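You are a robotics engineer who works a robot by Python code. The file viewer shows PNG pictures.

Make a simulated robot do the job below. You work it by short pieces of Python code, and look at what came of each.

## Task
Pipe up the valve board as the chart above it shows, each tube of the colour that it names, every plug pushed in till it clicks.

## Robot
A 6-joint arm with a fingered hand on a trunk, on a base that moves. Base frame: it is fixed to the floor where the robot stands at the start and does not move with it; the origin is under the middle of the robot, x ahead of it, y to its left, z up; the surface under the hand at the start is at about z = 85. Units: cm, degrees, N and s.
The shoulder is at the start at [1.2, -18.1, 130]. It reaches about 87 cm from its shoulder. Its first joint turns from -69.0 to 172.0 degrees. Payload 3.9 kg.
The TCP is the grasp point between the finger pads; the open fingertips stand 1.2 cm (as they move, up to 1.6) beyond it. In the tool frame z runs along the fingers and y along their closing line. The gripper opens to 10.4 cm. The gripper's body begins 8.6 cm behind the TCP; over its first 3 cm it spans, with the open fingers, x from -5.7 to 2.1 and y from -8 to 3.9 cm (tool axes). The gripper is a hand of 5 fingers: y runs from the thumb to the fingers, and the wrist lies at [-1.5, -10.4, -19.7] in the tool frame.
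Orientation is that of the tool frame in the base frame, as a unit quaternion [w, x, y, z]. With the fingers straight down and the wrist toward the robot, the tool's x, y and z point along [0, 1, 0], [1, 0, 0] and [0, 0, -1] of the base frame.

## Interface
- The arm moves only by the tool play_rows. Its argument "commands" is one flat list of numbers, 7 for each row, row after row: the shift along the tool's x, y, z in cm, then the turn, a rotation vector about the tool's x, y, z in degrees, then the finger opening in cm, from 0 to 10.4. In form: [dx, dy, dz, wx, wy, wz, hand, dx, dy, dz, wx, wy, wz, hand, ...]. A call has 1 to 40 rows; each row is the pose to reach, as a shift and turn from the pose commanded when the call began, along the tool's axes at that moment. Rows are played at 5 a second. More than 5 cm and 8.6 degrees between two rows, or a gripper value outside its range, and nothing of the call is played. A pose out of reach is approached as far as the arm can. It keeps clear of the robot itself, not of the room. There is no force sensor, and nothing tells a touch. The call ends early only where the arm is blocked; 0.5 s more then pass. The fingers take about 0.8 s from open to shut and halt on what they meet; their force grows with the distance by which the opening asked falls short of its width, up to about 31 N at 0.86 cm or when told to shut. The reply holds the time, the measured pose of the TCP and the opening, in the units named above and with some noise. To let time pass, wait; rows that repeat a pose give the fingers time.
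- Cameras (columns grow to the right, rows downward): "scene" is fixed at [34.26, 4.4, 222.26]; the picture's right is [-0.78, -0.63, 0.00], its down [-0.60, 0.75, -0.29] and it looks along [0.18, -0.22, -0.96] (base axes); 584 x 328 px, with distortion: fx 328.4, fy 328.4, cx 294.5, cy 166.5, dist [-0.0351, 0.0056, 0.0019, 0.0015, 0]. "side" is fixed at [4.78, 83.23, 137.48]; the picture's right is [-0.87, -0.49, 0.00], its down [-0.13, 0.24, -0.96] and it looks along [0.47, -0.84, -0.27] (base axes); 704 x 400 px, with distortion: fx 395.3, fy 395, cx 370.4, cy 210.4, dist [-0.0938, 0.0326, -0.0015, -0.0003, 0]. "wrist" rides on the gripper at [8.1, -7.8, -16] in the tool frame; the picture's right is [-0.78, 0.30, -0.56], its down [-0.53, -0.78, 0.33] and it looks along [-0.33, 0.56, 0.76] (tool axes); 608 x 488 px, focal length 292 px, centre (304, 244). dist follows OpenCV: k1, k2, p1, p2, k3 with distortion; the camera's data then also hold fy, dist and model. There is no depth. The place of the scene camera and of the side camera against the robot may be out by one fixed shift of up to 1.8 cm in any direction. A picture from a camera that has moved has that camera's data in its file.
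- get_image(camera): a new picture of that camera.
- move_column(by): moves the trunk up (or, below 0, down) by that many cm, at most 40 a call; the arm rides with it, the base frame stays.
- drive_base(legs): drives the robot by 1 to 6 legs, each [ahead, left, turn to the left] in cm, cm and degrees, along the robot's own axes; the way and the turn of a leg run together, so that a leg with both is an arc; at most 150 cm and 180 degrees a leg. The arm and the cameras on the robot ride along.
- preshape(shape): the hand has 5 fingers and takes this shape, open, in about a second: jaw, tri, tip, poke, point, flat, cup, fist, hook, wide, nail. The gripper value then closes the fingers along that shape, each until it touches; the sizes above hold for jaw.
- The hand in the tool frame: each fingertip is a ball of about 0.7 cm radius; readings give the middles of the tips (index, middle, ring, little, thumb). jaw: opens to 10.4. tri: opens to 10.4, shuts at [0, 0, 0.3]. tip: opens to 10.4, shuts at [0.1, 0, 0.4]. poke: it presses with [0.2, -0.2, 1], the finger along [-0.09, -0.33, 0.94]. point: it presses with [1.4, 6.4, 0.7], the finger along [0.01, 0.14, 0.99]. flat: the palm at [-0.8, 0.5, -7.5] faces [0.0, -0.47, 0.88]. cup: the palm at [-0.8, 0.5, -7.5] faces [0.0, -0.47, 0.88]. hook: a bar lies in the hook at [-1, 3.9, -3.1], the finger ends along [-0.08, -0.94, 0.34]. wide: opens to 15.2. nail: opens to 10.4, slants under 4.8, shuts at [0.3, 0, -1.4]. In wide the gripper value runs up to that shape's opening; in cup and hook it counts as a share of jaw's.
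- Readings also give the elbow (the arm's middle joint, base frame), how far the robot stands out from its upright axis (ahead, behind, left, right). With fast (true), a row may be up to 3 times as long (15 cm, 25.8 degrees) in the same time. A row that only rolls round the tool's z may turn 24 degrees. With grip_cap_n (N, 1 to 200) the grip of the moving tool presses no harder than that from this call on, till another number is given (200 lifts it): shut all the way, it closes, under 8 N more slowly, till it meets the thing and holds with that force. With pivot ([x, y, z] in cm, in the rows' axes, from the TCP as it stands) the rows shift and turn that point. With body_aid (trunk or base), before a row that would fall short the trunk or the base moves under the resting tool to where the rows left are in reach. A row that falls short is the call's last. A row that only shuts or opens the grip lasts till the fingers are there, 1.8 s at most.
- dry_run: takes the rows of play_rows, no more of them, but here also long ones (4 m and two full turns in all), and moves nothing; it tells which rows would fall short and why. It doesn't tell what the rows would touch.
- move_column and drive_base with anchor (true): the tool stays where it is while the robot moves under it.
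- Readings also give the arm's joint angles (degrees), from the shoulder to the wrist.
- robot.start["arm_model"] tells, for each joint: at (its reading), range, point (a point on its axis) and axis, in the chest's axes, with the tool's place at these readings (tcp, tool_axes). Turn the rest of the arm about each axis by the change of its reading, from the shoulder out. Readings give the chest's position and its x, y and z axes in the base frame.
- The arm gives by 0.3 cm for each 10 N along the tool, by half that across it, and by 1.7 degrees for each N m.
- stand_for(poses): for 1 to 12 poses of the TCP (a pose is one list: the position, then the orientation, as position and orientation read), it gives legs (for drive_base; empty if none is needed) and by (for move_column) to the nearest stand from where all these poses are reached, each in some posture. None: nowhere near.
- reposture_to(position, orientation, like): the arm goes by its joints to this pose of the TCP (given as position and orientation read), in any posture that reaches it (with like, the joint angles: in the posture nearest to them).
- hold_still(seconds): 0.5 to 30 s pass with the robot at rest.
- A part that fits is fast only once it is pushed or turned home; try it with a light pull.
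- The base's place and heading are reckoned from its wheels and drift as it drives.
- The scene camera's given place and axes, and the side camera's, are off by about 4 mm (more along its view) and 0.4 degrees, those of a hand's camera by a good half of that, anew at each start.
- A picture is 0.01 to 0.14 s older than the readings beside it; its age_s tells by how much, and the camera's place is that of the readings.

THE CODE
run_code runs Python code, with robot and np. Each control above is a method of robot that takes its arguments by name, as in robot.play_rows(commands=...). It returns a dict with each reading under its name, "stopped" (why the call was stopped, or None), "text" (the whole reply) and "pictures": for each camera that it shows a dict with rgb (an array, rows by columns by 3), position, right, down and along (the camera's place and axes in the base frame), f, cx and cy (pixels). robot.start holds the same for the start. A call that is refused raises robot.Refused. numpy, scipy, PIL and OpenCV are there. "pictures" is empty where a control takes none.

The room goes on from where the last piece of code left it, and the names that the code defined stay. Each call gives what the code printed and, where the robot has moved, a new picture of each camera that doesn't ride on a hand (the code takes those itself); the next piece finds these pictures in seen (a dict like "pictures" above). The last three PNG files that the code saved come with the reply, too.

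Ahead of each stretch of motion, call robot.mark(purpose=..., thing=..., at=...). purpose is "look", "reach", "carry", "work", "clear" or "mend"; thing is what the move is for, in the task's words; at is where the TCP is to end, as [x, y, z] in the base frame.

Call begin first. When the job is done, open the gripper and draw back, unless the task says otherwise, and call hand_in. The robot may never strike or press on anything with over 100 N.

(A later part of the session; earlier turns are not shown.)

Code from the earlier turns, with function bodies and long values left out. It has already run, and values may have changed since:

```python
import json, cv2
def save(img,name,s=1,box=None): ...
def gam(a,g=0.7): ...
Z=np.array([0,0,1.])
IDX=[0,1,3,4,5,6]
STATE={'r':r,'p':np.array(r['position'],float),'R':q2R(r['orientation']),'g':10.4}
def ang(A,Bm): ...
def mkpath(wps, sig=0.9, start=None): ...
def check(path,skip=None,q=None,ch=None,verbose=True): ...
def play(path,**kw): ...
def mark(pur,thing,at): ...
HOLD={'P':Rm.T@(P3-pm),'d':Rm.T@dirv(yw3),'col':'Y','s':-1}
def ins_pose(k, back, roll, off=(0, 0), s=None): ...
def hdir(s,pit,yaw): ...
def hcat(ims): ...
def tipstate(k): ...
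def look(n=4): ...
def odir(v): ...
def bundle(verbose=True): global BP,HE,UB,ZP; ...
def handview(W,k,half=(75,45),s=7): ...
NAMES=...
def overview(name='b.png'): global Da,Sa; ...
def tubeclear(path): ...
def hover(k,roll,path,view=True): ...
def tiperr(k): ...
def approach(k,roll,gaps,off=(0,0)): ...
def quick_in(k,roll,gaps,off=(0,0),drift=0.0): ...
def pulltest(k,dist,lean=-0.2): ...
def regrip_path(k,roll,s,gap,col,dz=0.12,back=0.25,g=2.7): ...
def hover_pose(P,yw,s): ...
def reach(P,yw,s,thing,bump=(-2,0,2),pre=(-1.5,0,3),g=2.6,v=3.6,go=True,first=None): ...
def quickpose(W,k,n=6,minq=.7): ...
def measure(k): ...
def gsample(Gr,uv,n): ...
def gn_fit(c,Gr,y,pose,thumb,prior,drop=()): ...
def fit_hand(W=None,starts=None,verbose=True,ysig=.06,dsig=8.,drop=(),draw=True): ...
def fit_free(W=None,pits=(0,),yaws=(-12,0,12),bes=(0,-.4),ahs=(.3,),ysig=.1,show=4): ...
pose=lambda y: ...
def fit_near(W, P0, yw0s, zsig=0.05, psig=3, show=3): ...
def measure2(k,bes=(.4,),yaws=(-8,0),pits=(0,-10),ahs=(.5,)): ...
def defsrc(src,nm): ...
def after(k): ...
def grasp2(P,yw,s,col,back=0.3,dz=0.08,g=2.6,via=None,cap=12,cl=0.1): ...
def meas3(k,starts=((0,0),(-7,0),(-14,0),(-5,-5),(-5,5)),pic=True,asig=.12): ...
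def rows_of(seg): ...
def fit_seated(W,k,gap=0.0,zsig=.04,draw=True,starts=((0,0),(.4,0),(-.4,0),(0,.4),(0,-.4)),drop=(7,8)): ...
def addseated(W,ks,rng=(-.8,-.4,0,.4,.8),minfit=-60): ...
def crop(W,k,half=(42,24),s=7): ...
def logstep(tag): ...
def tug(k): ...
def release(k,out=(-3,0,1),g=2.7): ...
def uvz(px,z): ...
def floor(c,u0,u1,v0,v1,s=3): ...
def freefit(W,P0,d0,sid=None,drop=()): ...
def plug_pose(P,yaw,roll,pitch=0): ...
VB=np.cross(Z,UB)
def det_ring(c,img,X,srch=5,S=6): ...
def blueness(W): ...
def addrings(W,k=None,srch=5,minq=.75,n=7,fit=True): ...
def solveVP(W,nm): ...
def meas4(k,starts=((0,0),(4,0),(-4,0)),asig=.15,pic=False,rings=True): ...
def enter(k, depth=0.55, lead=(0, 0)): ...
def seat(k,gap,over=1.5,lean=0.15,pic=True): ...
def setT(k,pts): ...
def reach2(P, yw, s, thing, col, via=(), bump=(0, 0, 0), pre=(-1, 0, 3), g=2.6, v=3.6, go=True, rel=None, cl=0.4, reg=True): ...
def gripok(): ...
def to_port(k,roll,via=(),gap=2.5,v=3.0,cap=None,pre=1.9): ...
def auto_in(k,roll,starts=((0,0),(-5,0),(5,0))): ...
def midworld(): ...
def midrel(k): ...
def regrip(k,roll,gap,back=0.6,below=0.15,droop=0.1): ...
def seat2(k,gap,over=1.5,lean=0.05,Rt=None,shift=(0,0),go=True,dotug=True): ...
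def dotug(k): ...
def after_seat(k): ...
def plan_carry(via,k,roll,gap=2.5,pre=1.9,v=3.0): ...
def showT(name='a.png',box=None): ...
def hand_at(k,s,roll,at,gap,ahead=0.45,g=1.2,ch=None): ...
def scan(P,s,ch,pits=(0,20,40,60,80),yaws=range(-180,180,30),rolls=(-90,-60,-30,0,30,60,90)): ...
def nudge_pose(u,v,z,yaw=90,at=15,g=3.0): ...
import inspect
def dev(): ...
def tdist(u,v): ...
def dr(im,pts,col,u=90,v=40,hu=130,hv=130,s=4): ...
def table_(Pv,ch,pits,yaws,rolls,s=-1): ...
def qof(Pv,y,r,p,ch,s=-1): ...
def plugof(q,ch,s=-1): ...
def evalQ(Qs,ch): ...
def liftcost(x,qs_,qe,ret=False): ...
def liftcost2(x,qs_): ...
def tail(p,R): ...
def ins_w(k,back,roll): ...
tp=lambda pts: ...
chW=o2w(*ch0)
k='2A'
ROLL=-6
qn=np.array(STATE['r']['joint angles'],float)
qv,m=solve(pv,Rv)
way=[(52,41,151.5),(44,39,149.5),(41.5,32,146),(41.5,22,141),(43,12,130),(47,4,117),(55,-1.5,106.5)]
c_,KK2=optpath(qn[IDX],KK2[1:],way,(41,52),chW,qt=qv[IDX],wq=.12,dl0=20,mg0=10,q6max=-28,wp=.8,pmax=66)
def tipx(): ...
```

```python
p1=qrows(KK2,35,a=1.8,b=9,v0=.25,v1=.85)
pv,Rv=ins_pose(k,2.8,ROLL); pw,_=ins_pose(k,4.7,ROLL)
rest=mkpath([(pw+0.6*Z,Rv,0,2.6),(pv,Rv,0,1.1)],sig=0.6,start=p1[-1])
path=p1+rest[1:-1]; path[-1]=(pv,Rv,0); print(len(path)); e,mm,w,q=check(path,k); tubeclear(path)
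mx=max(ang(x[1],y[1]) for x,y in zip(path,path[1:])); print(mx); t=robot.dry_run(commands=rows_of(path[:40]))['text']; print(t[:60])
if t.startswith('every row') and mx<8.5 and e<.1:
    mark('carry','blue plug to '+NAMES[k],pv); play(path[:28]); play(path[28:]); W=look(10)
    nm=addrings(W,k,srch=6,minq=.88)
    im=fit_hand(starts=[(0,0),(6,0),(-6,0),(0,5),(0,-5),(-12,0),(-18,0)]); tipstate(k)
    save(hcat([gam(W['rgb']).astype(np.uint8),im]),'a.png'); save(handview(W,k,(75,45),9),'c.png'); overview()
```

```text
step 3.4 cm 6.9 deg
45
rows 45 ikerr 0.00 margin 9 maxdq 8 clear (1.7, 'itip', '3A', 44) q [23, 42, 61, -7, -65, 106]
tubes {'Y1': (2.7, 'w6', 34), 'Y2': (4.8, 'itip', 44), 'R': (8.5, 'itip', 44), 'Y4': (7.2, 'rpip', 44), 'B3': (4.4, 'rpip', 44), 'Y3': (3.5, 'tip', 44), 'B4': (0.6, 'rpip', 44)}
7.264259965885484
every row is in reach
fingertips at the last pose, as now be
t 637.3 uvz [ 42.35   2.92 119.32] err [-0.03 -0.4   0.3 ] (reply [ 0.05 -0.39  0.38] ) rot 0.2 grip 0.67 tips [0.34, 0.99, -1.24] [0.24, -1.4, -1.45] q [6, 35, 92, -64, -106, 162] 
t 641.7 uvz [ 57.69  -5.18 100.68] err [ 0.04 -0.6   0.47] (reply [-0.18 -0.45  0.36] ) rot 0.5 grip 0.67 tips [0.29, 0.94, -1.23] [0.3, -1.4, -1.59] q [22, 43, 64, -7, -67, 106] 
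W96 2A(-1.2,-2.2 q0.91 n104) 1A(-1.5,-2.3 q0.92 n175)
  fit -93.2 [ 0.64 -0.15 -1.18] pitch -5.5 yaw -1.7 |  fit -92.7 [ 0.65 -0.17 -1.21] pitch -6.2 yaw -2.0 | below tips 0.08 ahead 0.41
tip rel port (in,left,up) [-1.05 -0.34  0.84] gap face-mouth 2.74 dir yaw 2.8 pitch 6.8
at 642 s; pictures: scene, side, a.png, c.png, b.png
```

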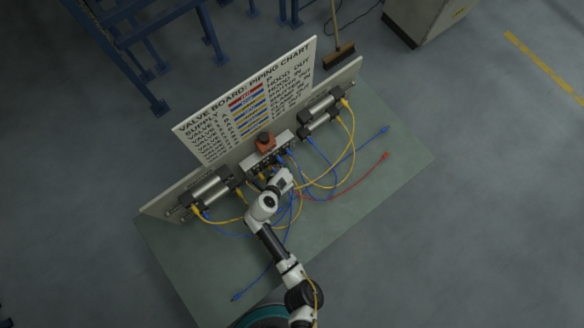

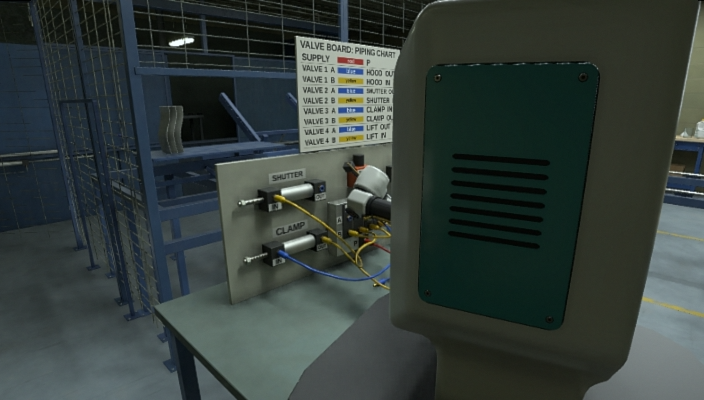

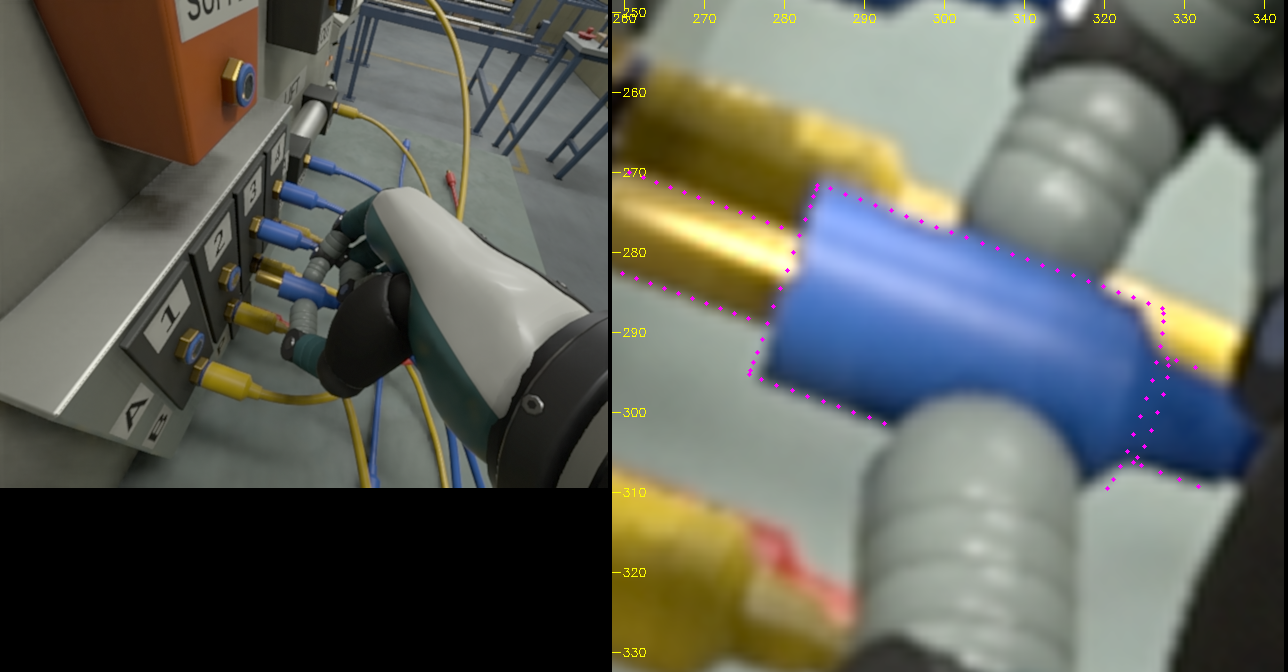

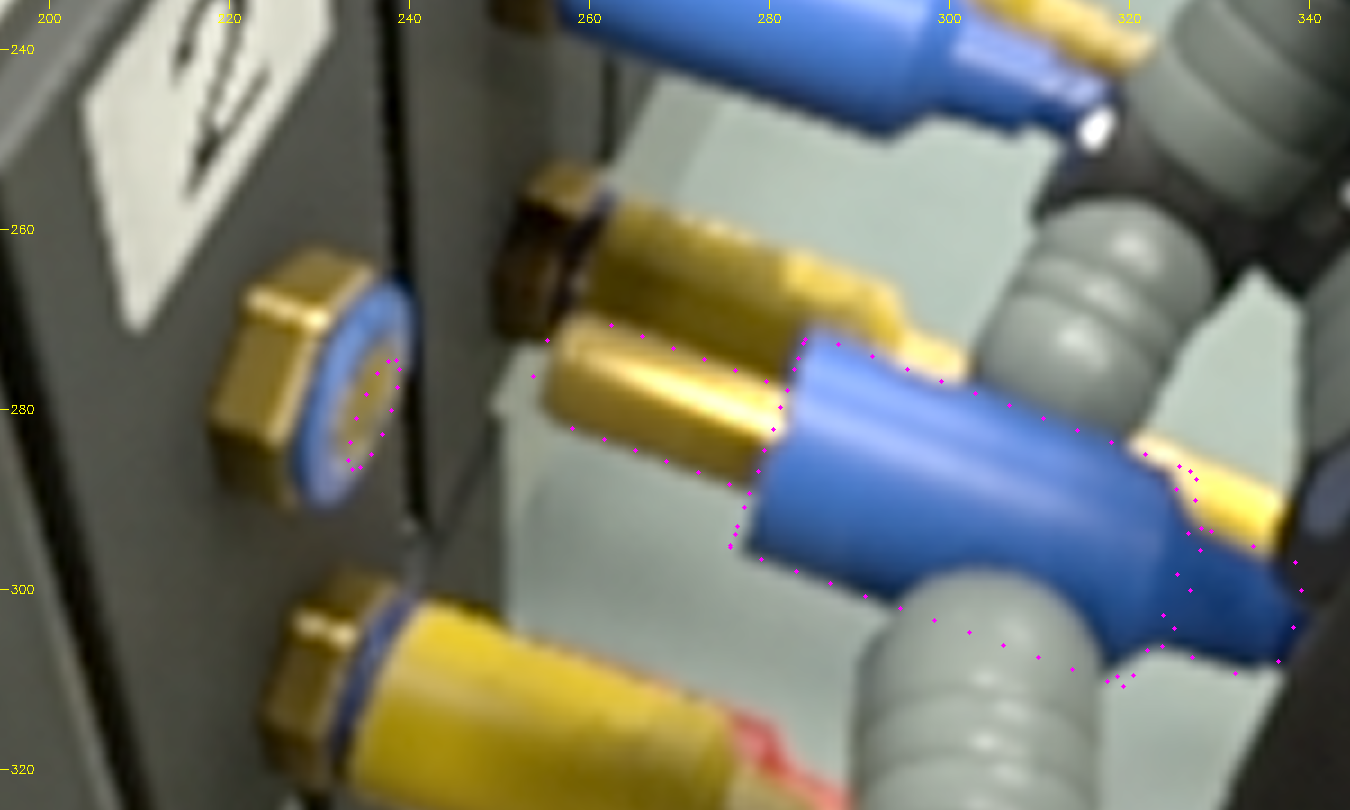

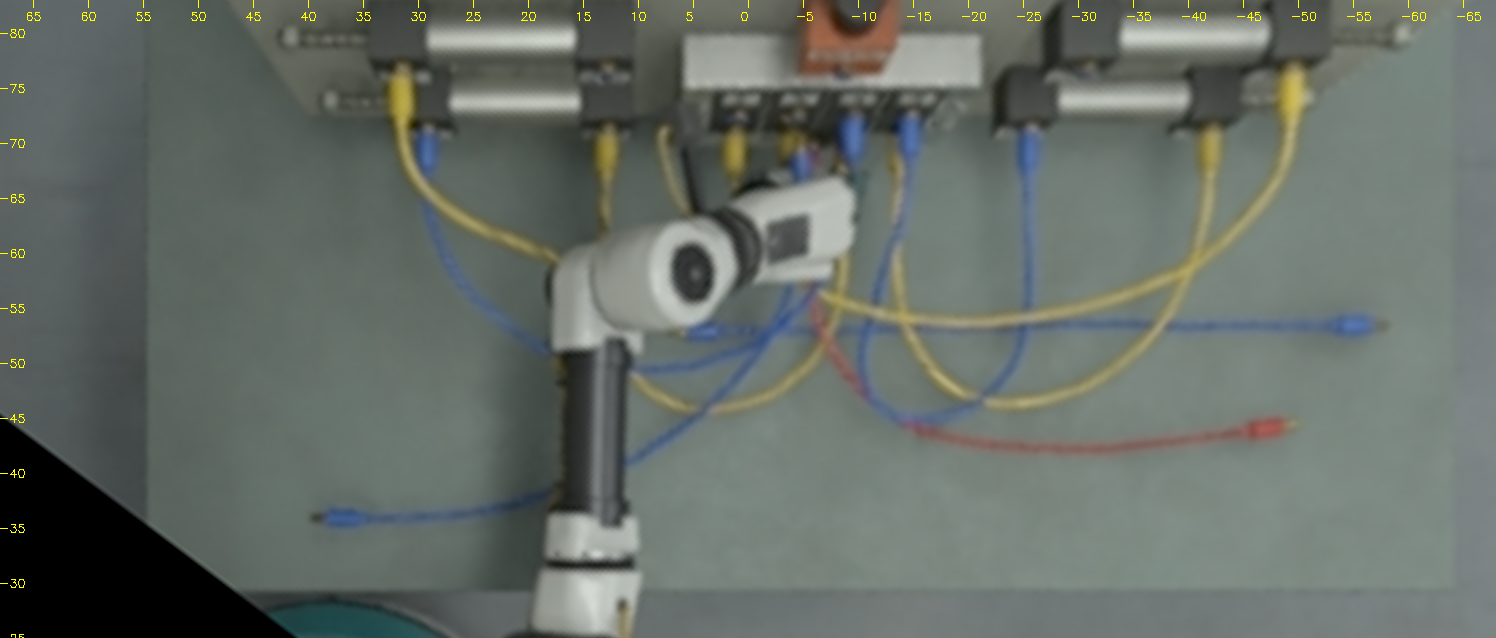

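```python
bundle(False)
ok=approach(k,ROLL,[2.4,2.0])
if ok: look(12); tip=meas4(k,pic=True)
```

```text
rows 3 ikerr 0.00 margin 18 maxdq 6 clear (1.4, 'itip', '3A', 0) q [33, 39, 51, -12, -69, 100]
t 643.0 uvz [ 58.26  -4.65 100.2 ] err [-0.03  0.13 -0.03] (reply [-0.02  0.18 -0.09] ) rot 0.3 grip 0.67 tips [0.29, 0.94, -1.23] [0.3, -1.4, -1.59] q [32, 39, 54, -12, -70, 100] 
W97 2A(1.8,-0.7 q0.94 n80) 1A(1.8,-0.7 q0.90 n128) SUP(3.3,0.5 q0.92 n269)
  VP [-0.11  0.   -0.05  0.02 -0.01  0.17] rms 0.6
  fit -83.0 [ 0.53 -0.14 -1.17] pitch -4.3 yaw -2.6 |  fit -82.7 [ 0.53 -0.13 -1.15] pitch -3.7 yaw -2.5 | below tips 0.13 ahead 0.32
tip rel port (in,left,up) [-0.35  0.24 -0.14] gap face-mouth 2.05 dir yaw 1.2 pitch -1.3
at 643 s; pictures: scene, side, a.png
```

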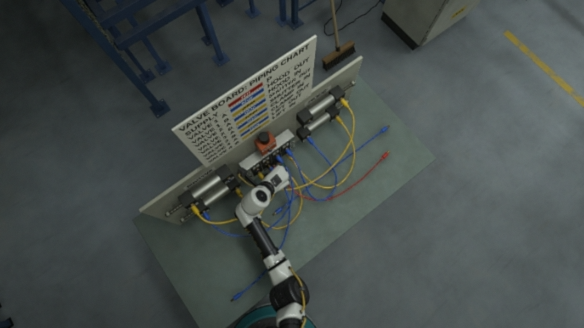

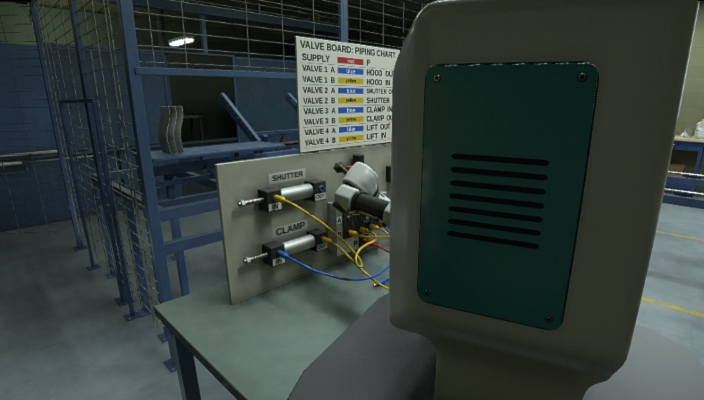

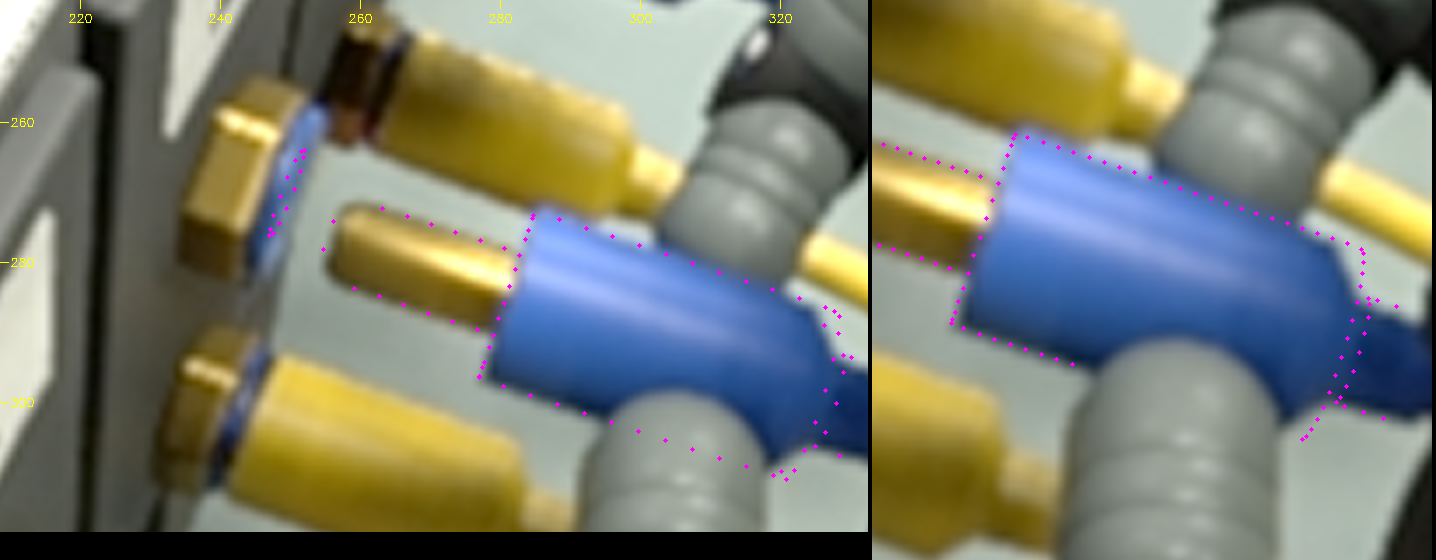

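```python
mark('work','push the plug into '+NAMES[k],ins_pose(k,0,ROLL)[0])
enter(k,0.5,lead=(-0.02,-0.02)); dev(); state1(k,rings=False)
```

```text
t 644.4 uvz [ 58.74  -5.14 100.39] err [-0.43 -0.23  0.06] (reply [-0.41 -0.14  0.03] ) rot 0.5 grip 0.7 tips [0.37, 0.99, -1.31] [0.04, -1.39, -1.49] q [34, 38, 50, -13, -69, 99] 
dev [-0.43 -0.24  0.06 -0.08 -0.21 -0.45] [[0.37, 0.99, -1.31], [0.04, -1.39, -1.49]] 0.0003 [-3.38 -0.26  0.19]
  fit -87.4 [ 0.44 -0.15 -1.24] pitch -3.4 yaw -5.2 | below tips 0.05 ahead 0.28
tip rel port (in,left,up) [-0.04 -0.15  0.02] gap face-mouth 1.74 dir yaw 3.2 pitch -2.3
('in', 59.37, -0.41, 0.0003) [-3.38 -0.26  0.19]
at 645 s; pictures: scene, side, a.png
```

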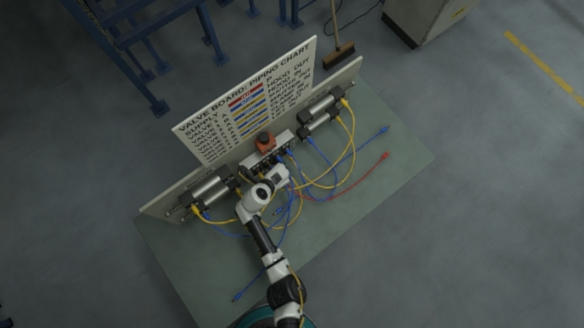

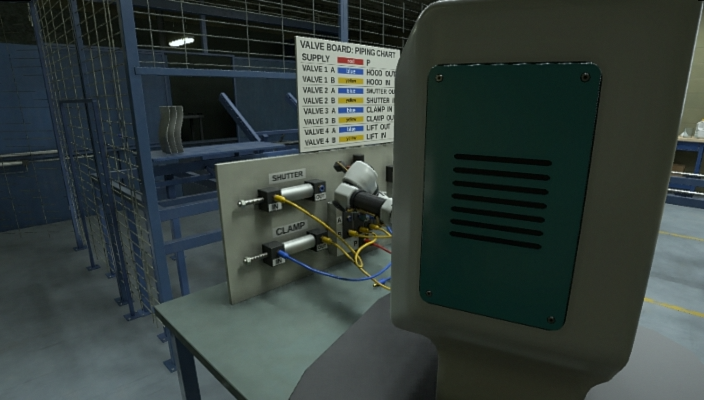

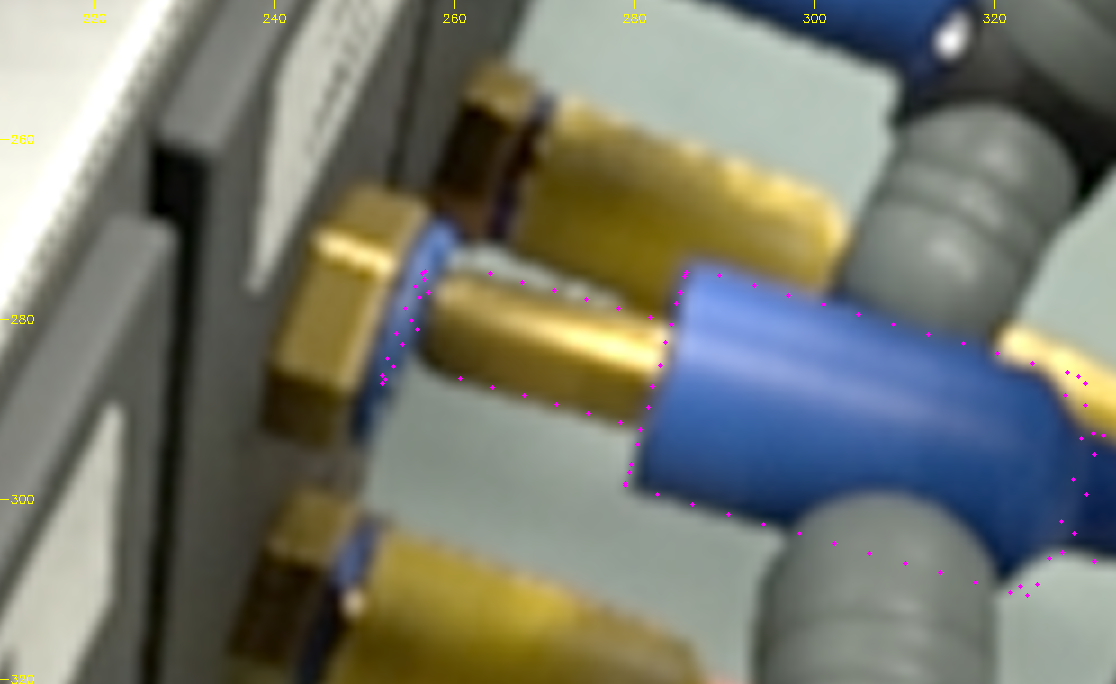

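```python
save(hcat([sidezoom(k,half=(16,12),s=28),sidezoom(k,half=(12,12),s=28,cam='scene')]),'a.png'); W=look(16); save(pinview(k),'b.png')
fit_hand(starts=[(0,0),(4,0),(-4,0)],draw=False); tipstate(k)
```

```text
fit -90.3 [ 0.45 -0.16 -1.25] pitch -4.4 yaw -6.1 |  fit -90.1 [ 0.44 -0.15 -1.25] pitch -3.6 yaw -5.8 | below tips 0.04 ahead 0.29
tip rel port (in,left,up) [-0.03 -0.1   0.08] gap face-mouth 1.73 dir yaw 4.2 pitch -1.4
at 645 s; pictures: a.png, b.png
```

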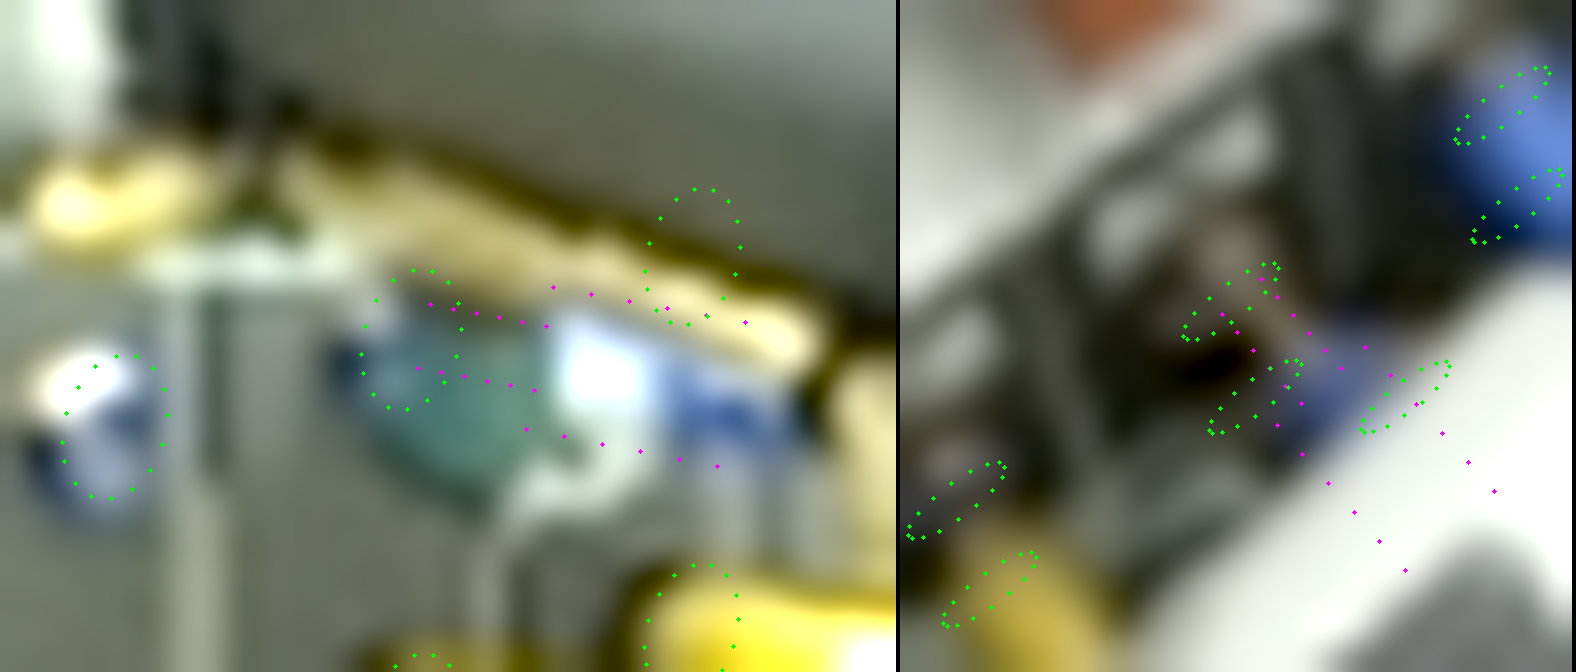

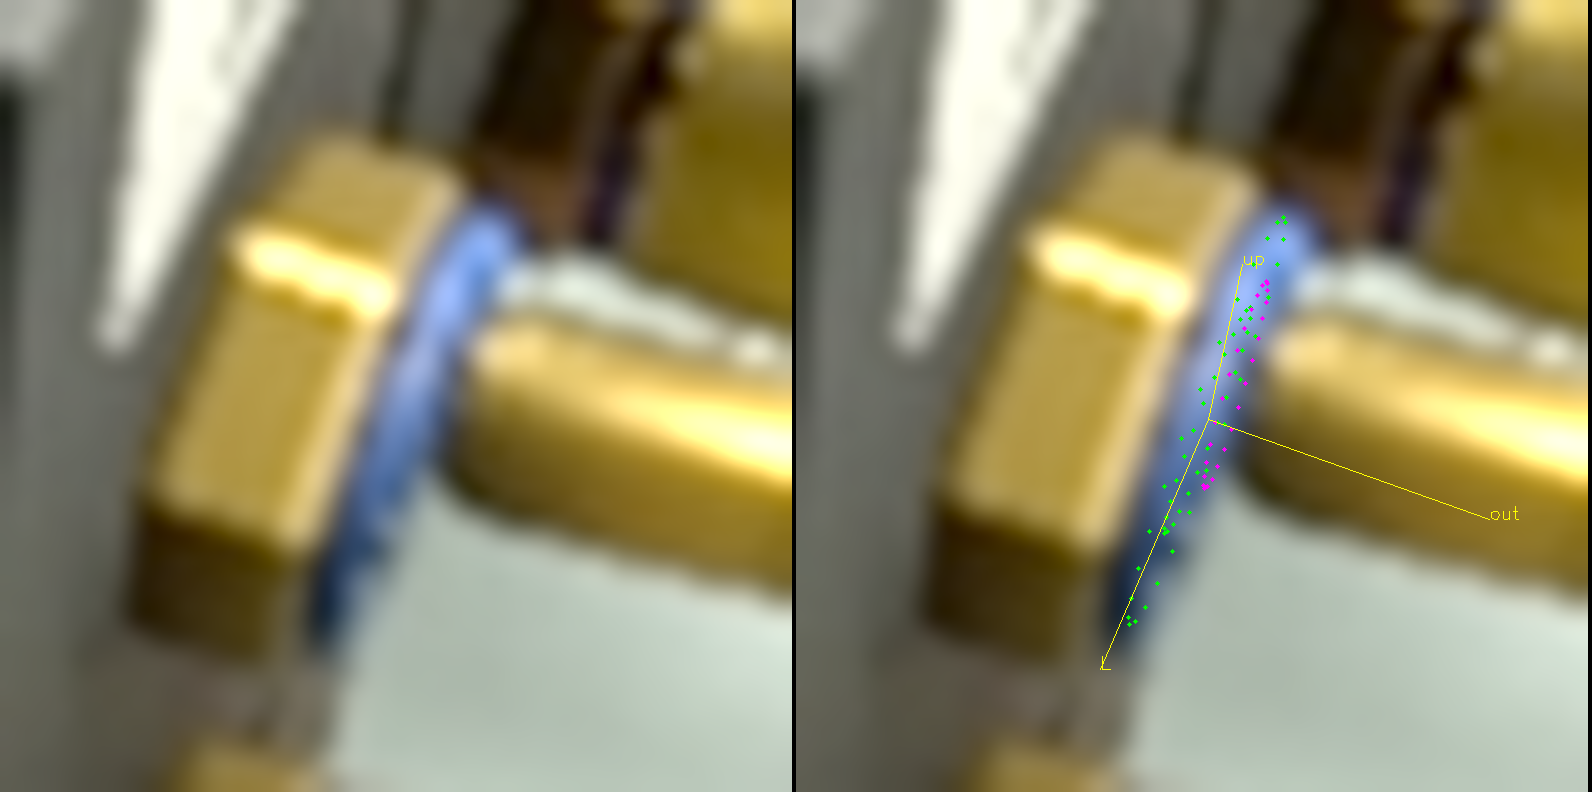

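```python
mark('mend','plug at '+NAMES[k],ins_pose(k,1.2,ROLL)[0])
p0,R0=STATE['p'],STATE['R']; ub=odir(UB); vb=odir(VB)
play([(p0-0.55*ub,R0,0),(p0-0.62*ub+0.12*vb+0.14*Z,R0,0)]); dev(); W=look(16); save(pinview(k),'b.png')
tip=meas4(k,pic=False)
```

```text
t 645.4 uvz [ 58.69  -4.84 100.27] err [ 0.12 -0.1  -0.2 ] (reply [ 0.03 -0.05  0.01] ) rot 0.3 grip 0.67 tips [0.63, 1.05, -1.3] [0.04, -1.39, -1.49] q [33, 39, 53, -12, -70, 100] 
dev [ 0.12 -0.09 -0.2  -0.01 -0.2  -0.17] [[0.63, 1.05, -1.3], [0.04, -1.39, -1.49]] 0.0013 [-3.34 -0.    0.12]
W98 2A(-0.7,0.7 q0.86 n77) 1A(-0.8,0.2 q0.90 n123)
  VP [ 0.06 -0.03 -0.07 -0.03  0.    0.03] rms 0.4
  fit -50.4 [ 0.63 -0.04 -1.1 ] pitch -4.8 yaw -6.2 |  fit -49.6 [ 0.64 -0.08 -1.22] pitch -4.3 yaw -5.5 | below tips 0.16 ahead 0.38
tip rel port (in,left,up) [0.04 0.08 0.02] gap face-mouth 1.66 dir yaw 4.7 pitch -1.0
at 648 s; pictures: scene, side, b.png
```

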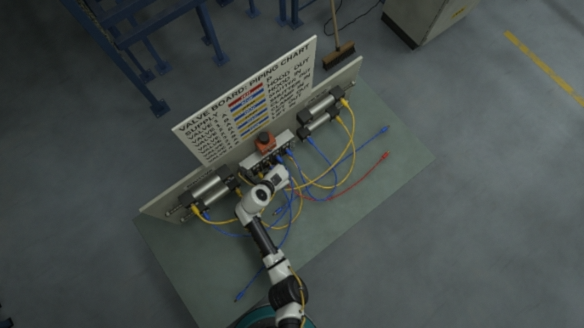

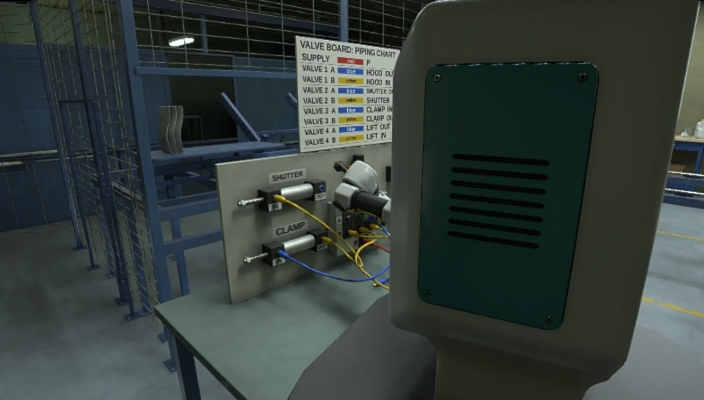

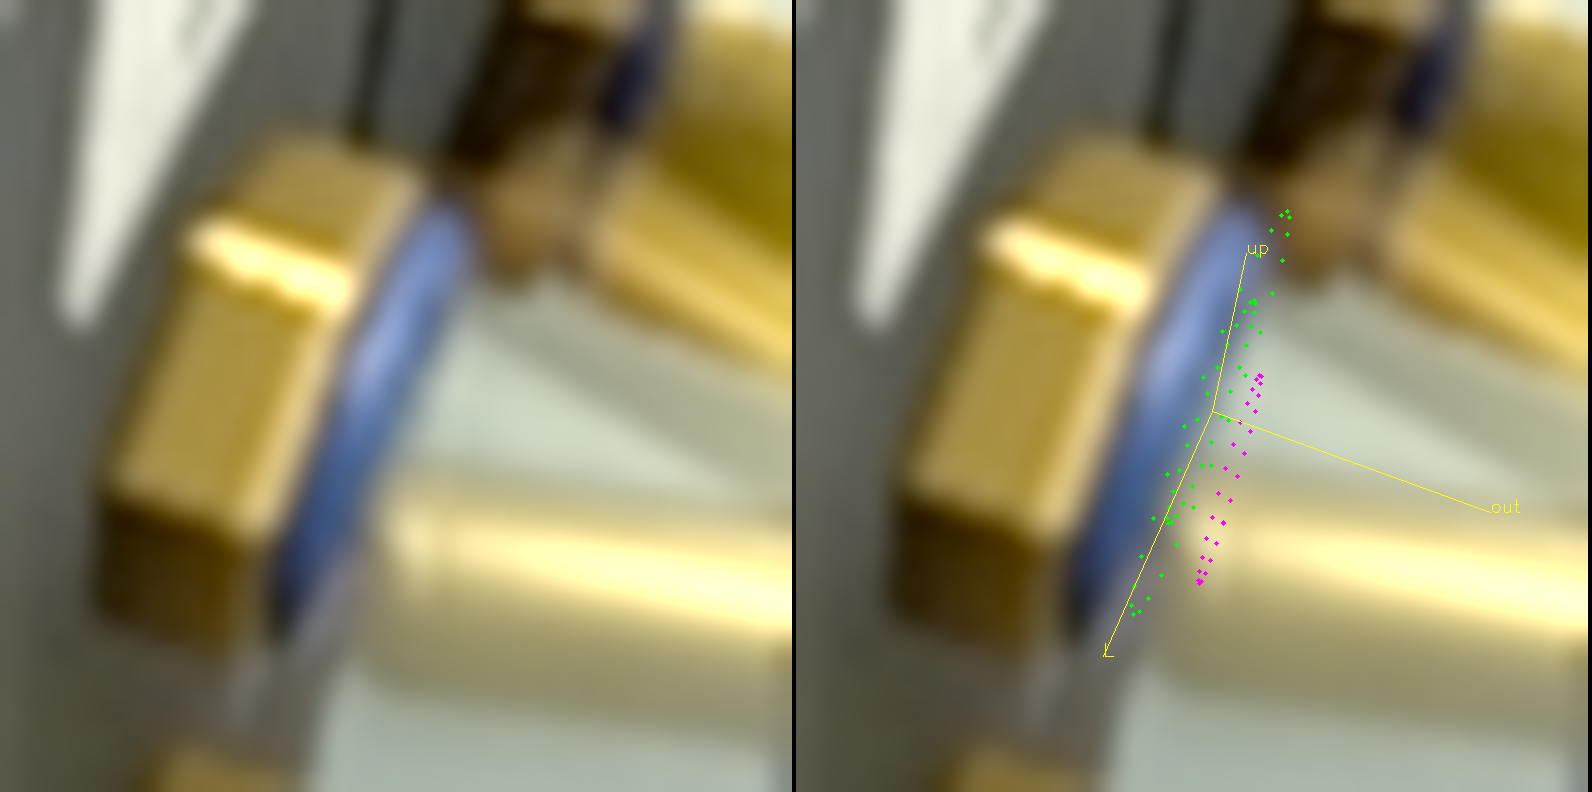

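```python
r=robot.hold_still(seconds=0.5); STATE['r']=r; W=look(12); print(r['fingertips'],r['grip_width'])
P_,d_,im=fit_free(W,pits=(-8,0),yaws=(-20,-12,-5),bes=(0.1,),ahs=(.3,),show=4)
save(hcat([gam(W['rgb']).astype(np.uint8),im]),'a.png'); overview()
```

```text
[[0.37, 1.03, -1.38], [-0.94, -0.25, -5.86], [-2.55, -0.4, -6.57], [-3.67, -0.49, -7.12], [0.62, -1.4, -1.53]] 0.68
 -49.2 [ 0.68 -0.08 -1.18] [ 2.2  -0.13] below 0.14 ahead 0.29
 -48.8 [ 0.67 -0.13 -1.16] [ 3.7  -1.98] below 0.16 ahead 0.31
 -48.0 [ 0.65 -0.13 -1.1 ] [ 2.63 -2.95] below 0.22 ahead 0.31
 -47.1 [ 0.59 -0.34 -1.  ] [  1.42 -20.46] below 0.33 ahead 0.35
at 648 s; pictures: scene, side, a.png, b.png
```

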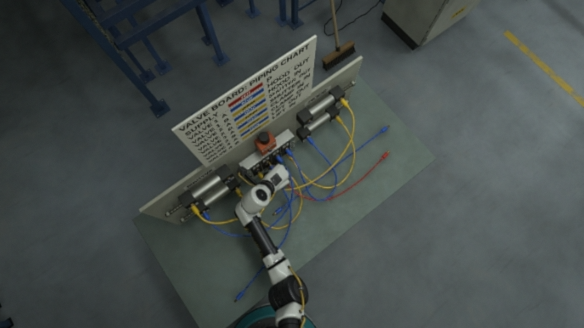

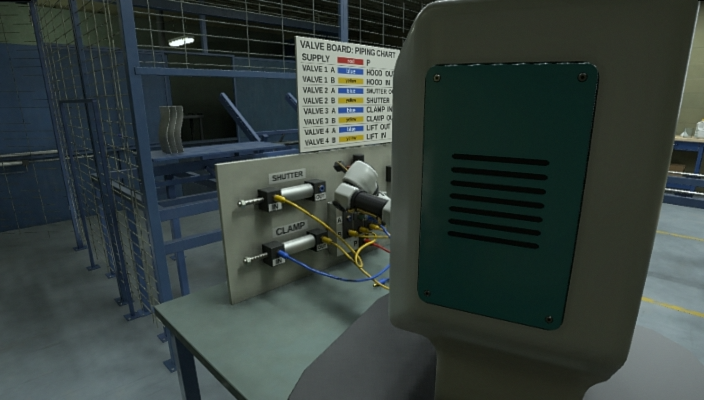

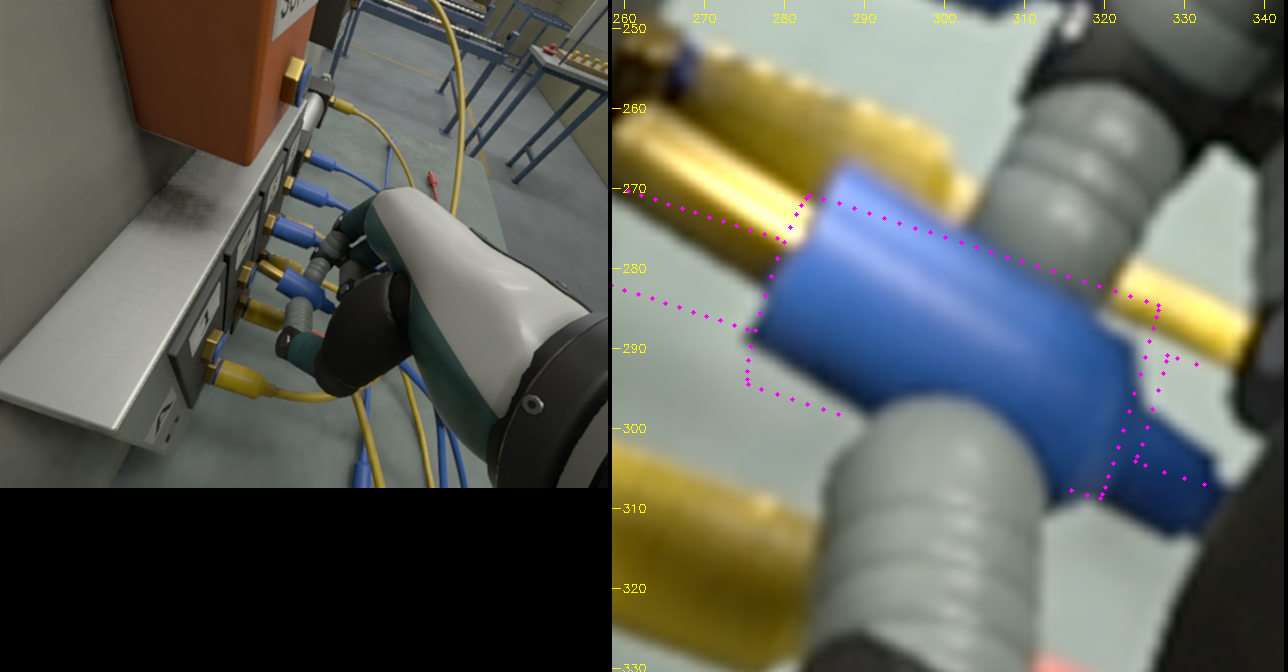

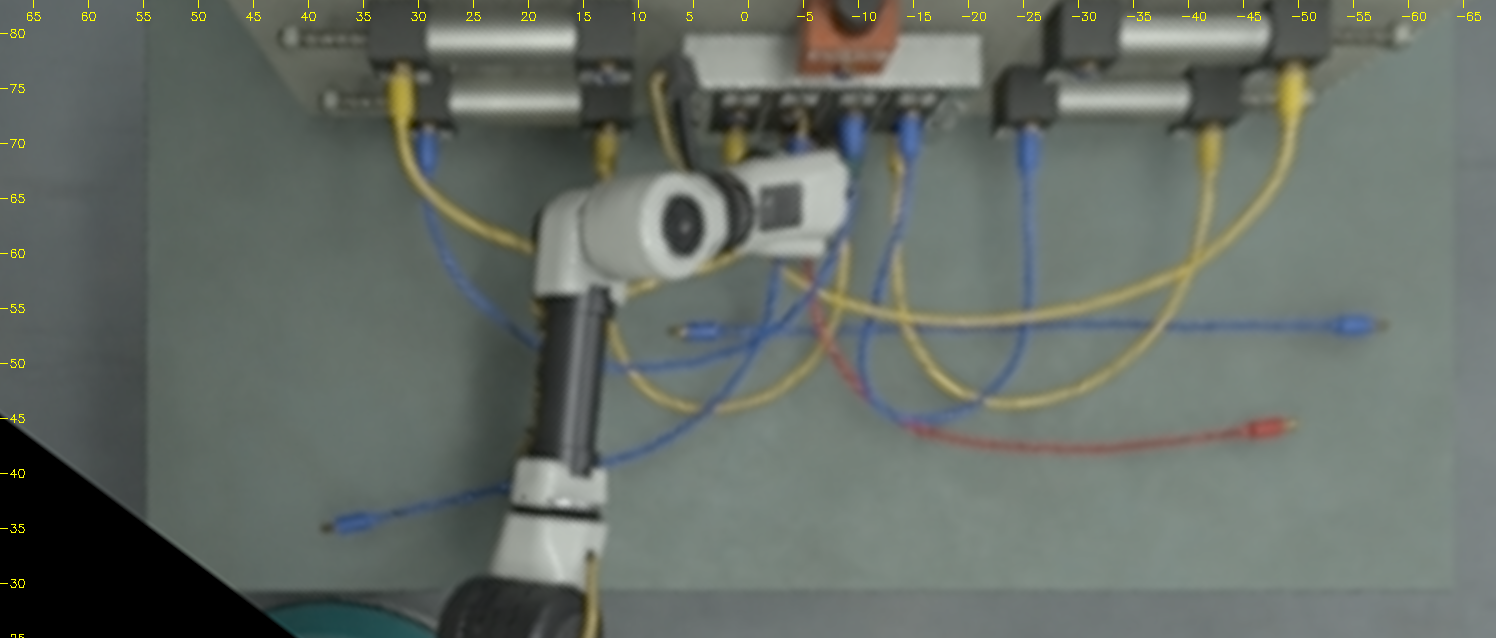

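```python
fr=[look(1) for i in range(8)]
ims=[cv2.resize(gam(f['rgb'])[245:325,240:345].astype(np.uint8),None,fx=4,fy=4,interpolation=cv2.INTER_CUBIC) for f in fr]
save(np.vstack([hcat(ims[:4]),hcat(ims[4:])]),'a.png')
```

```text
at 648 s; pictures: a.png
```

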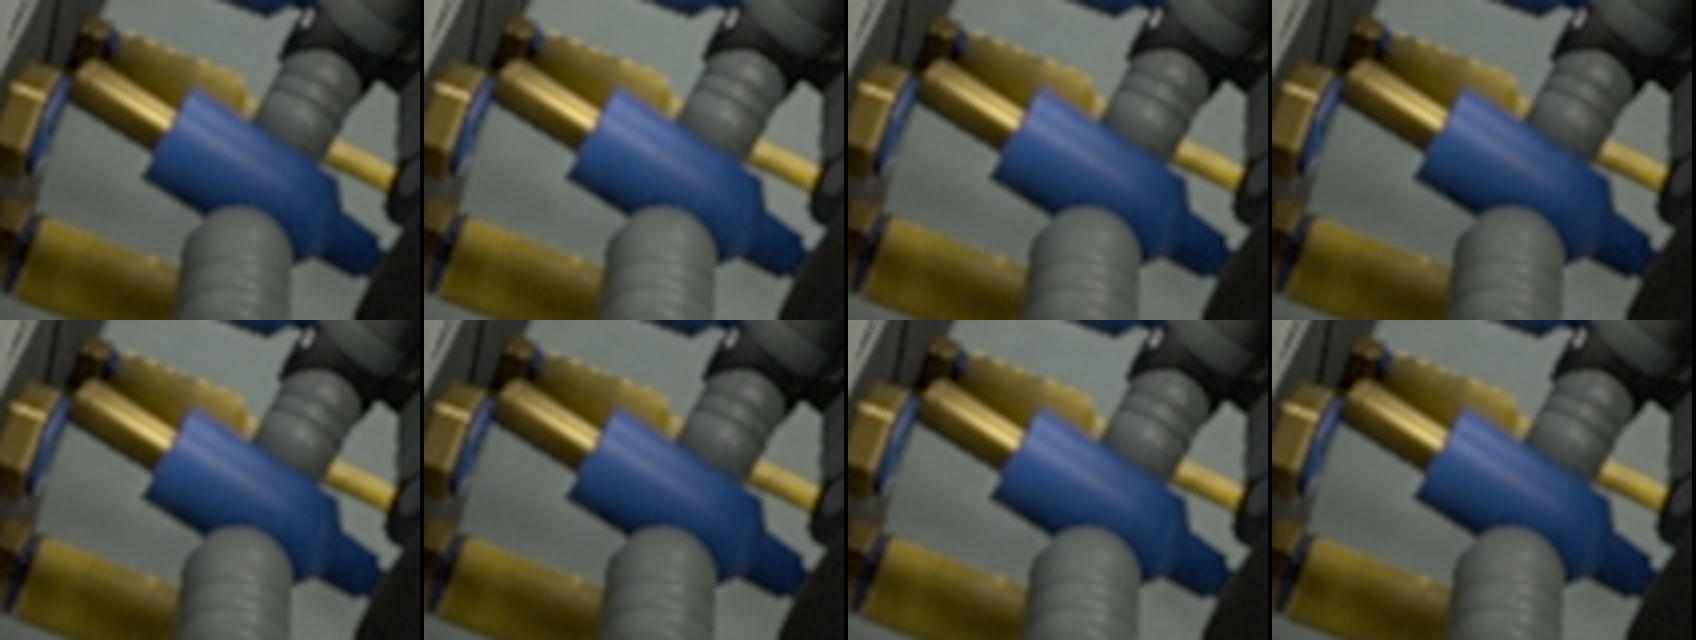

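```python
p0,R0=STATE['p'],STATE['R']
play([(p0-0.4*ub,R0,0),(p0-0.4*ub,R0,0),(p0-0.4*ub,R0,0)],grip_cap_n=13); dev()
fr=[look(1) for i in range(4)]
ims=[cv2.resize(gam(f['rgb'])[245:325,240:345].astype(np.uint8),None,fx=4,fy=4,interpolation=cv2.INTER_CUBIC) for f in fr]
save(hcat(ims),'a.png'); W=look(10)
P_,d_,im=fit_free(W,pits=(-10,0),yaws=(-8,0,8,16),bes=(0.1,),ahs=(.3,),show=4); save(im,'b.png')
```

```text
t 649.3 uvz [ 58.12  -4.96 100.45] err [-0.04 -0.24 -0.02] (reply [-0.03 -0.05 -0.1 ] ) rot 0.3 grip 0.71 tips [0.33, 1.14, -1.33] [0.47, -1.48, -1.39] q [31, 39, 55, -11, -71, 100] 
dev [-0.04 -0.23 -0.02 -0.11 -0.21 -0.11] [[0.33, 1.14, -1.33], [0.47, -1.48, -1.39]] 0.0014 [-3.82 -0.15  0.3 ]
 -96.7 [ 0.64 -0.1  -1.16] [-9.34  5.13] below 0.11 ahead 0.30
 -96.5 [ 0.68 -0.12 -1.19] [-11.33   4.2 ] below 0.08 ahead 0.32
 -96.4 [ 0.63 -0.1  -1.17] [-8.02  5.67] below 0.10 ahead 0.29
 -95.9 [ 0.7  -0.11 -1.18] [-13.43   3.18] below 0.10 ahead 0.34
at 650 s; pictures: scene, side, a.png, b.png
```

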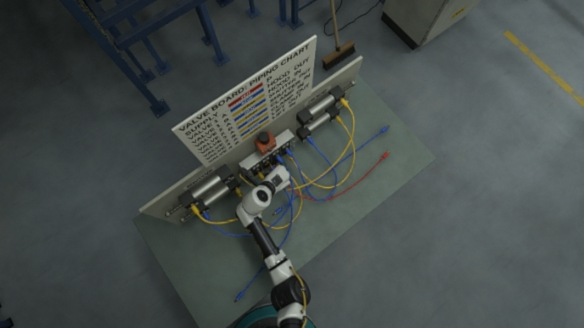

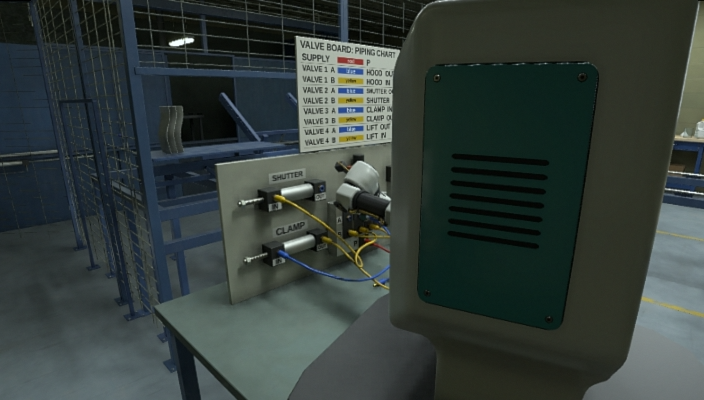

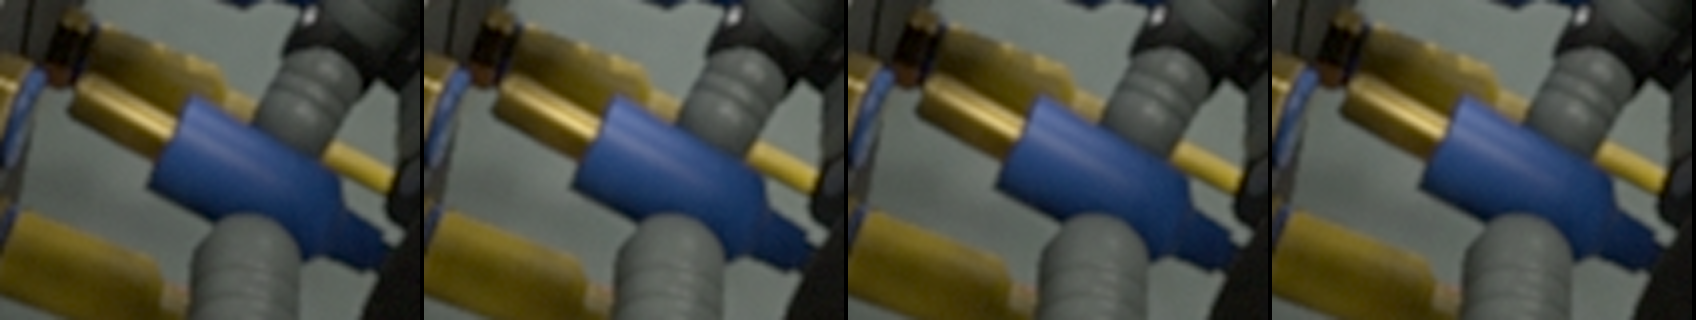

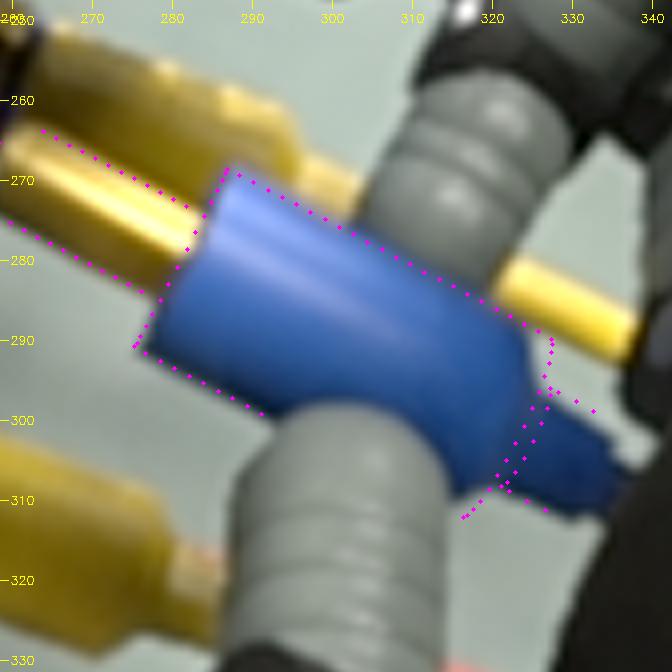

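```python
HOLD.update(P=np.array([0.63,-0.1,-1.17]),d=hdir(1,-8,5.6))
nm=addrings(W,k,srch=4,minq=.85); solveVP(W,nm); tip=tipstate(k)
defsrc('''def centre_tip(k,tip,stand=0.3,lead=(0,0)):
    p0,R0=STATE['p'],STATE['R']; c=-(tip[1]-lead[0])*odir(VB)-(tip[2]-lead[1])*Z+(-stand-tip[0])*odir(UB)
    return play([(p0+c,R0,0)])
''','centre_tip')
centre_tip(k,tip,0.3,lead=(0.03,0.05)); W=look(14); tip=meas4(k,starts=((0,0),),pic=False); save(pinview(k),'a.png')
```

```text
W99 2A(1.5,-1.7 q0.94 n82) 1A(1.5,-2.2 q0.90 n133) SUP(2.8,-0.7 q0.91 n275)
  VP [-0.08  0.06 -0.08  0.03 -0.01  0.2 ] rms 0.6
tip rel port (in,left,up) [-0.45 -0.47  0.39] gap face-mouth 2.14 dir yaw -6.5 pitch 3.3
t 650.2 uvz [ 58.19  -4.46 100.15] err [-0.15 -0.22  0.03] (reply [-0.32 -0.11 -0.01] ) rot 0.3 grip 0.72 tips [0.32, 1.13, -1.19] [0.42, -1.33, -1.44] q [31, 39, 55, -12, -71, 100] 
W100 2A(1.8,-2.0 q0.94 n80) 1A(1.7,-2.3 q0.89 n128) SUP(3.3,-1.8 q0.93 n269)
  VP [-0.1   0.08 -0.04  0.04  0.01  0.2 ] rms 0.7
  fit -70.3 [ 0.55  0.01 -1.01] pitch -10.7 yaw 7.4 | below tips 0.23 ahead 0.27
tip rel port (in,left,up) [-0.43 -0.18  0.03] gap face-mouth 2.11 dir yaw -8.0 pitch 6.1
at 650 s; pictures: scene, side, a.png
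```

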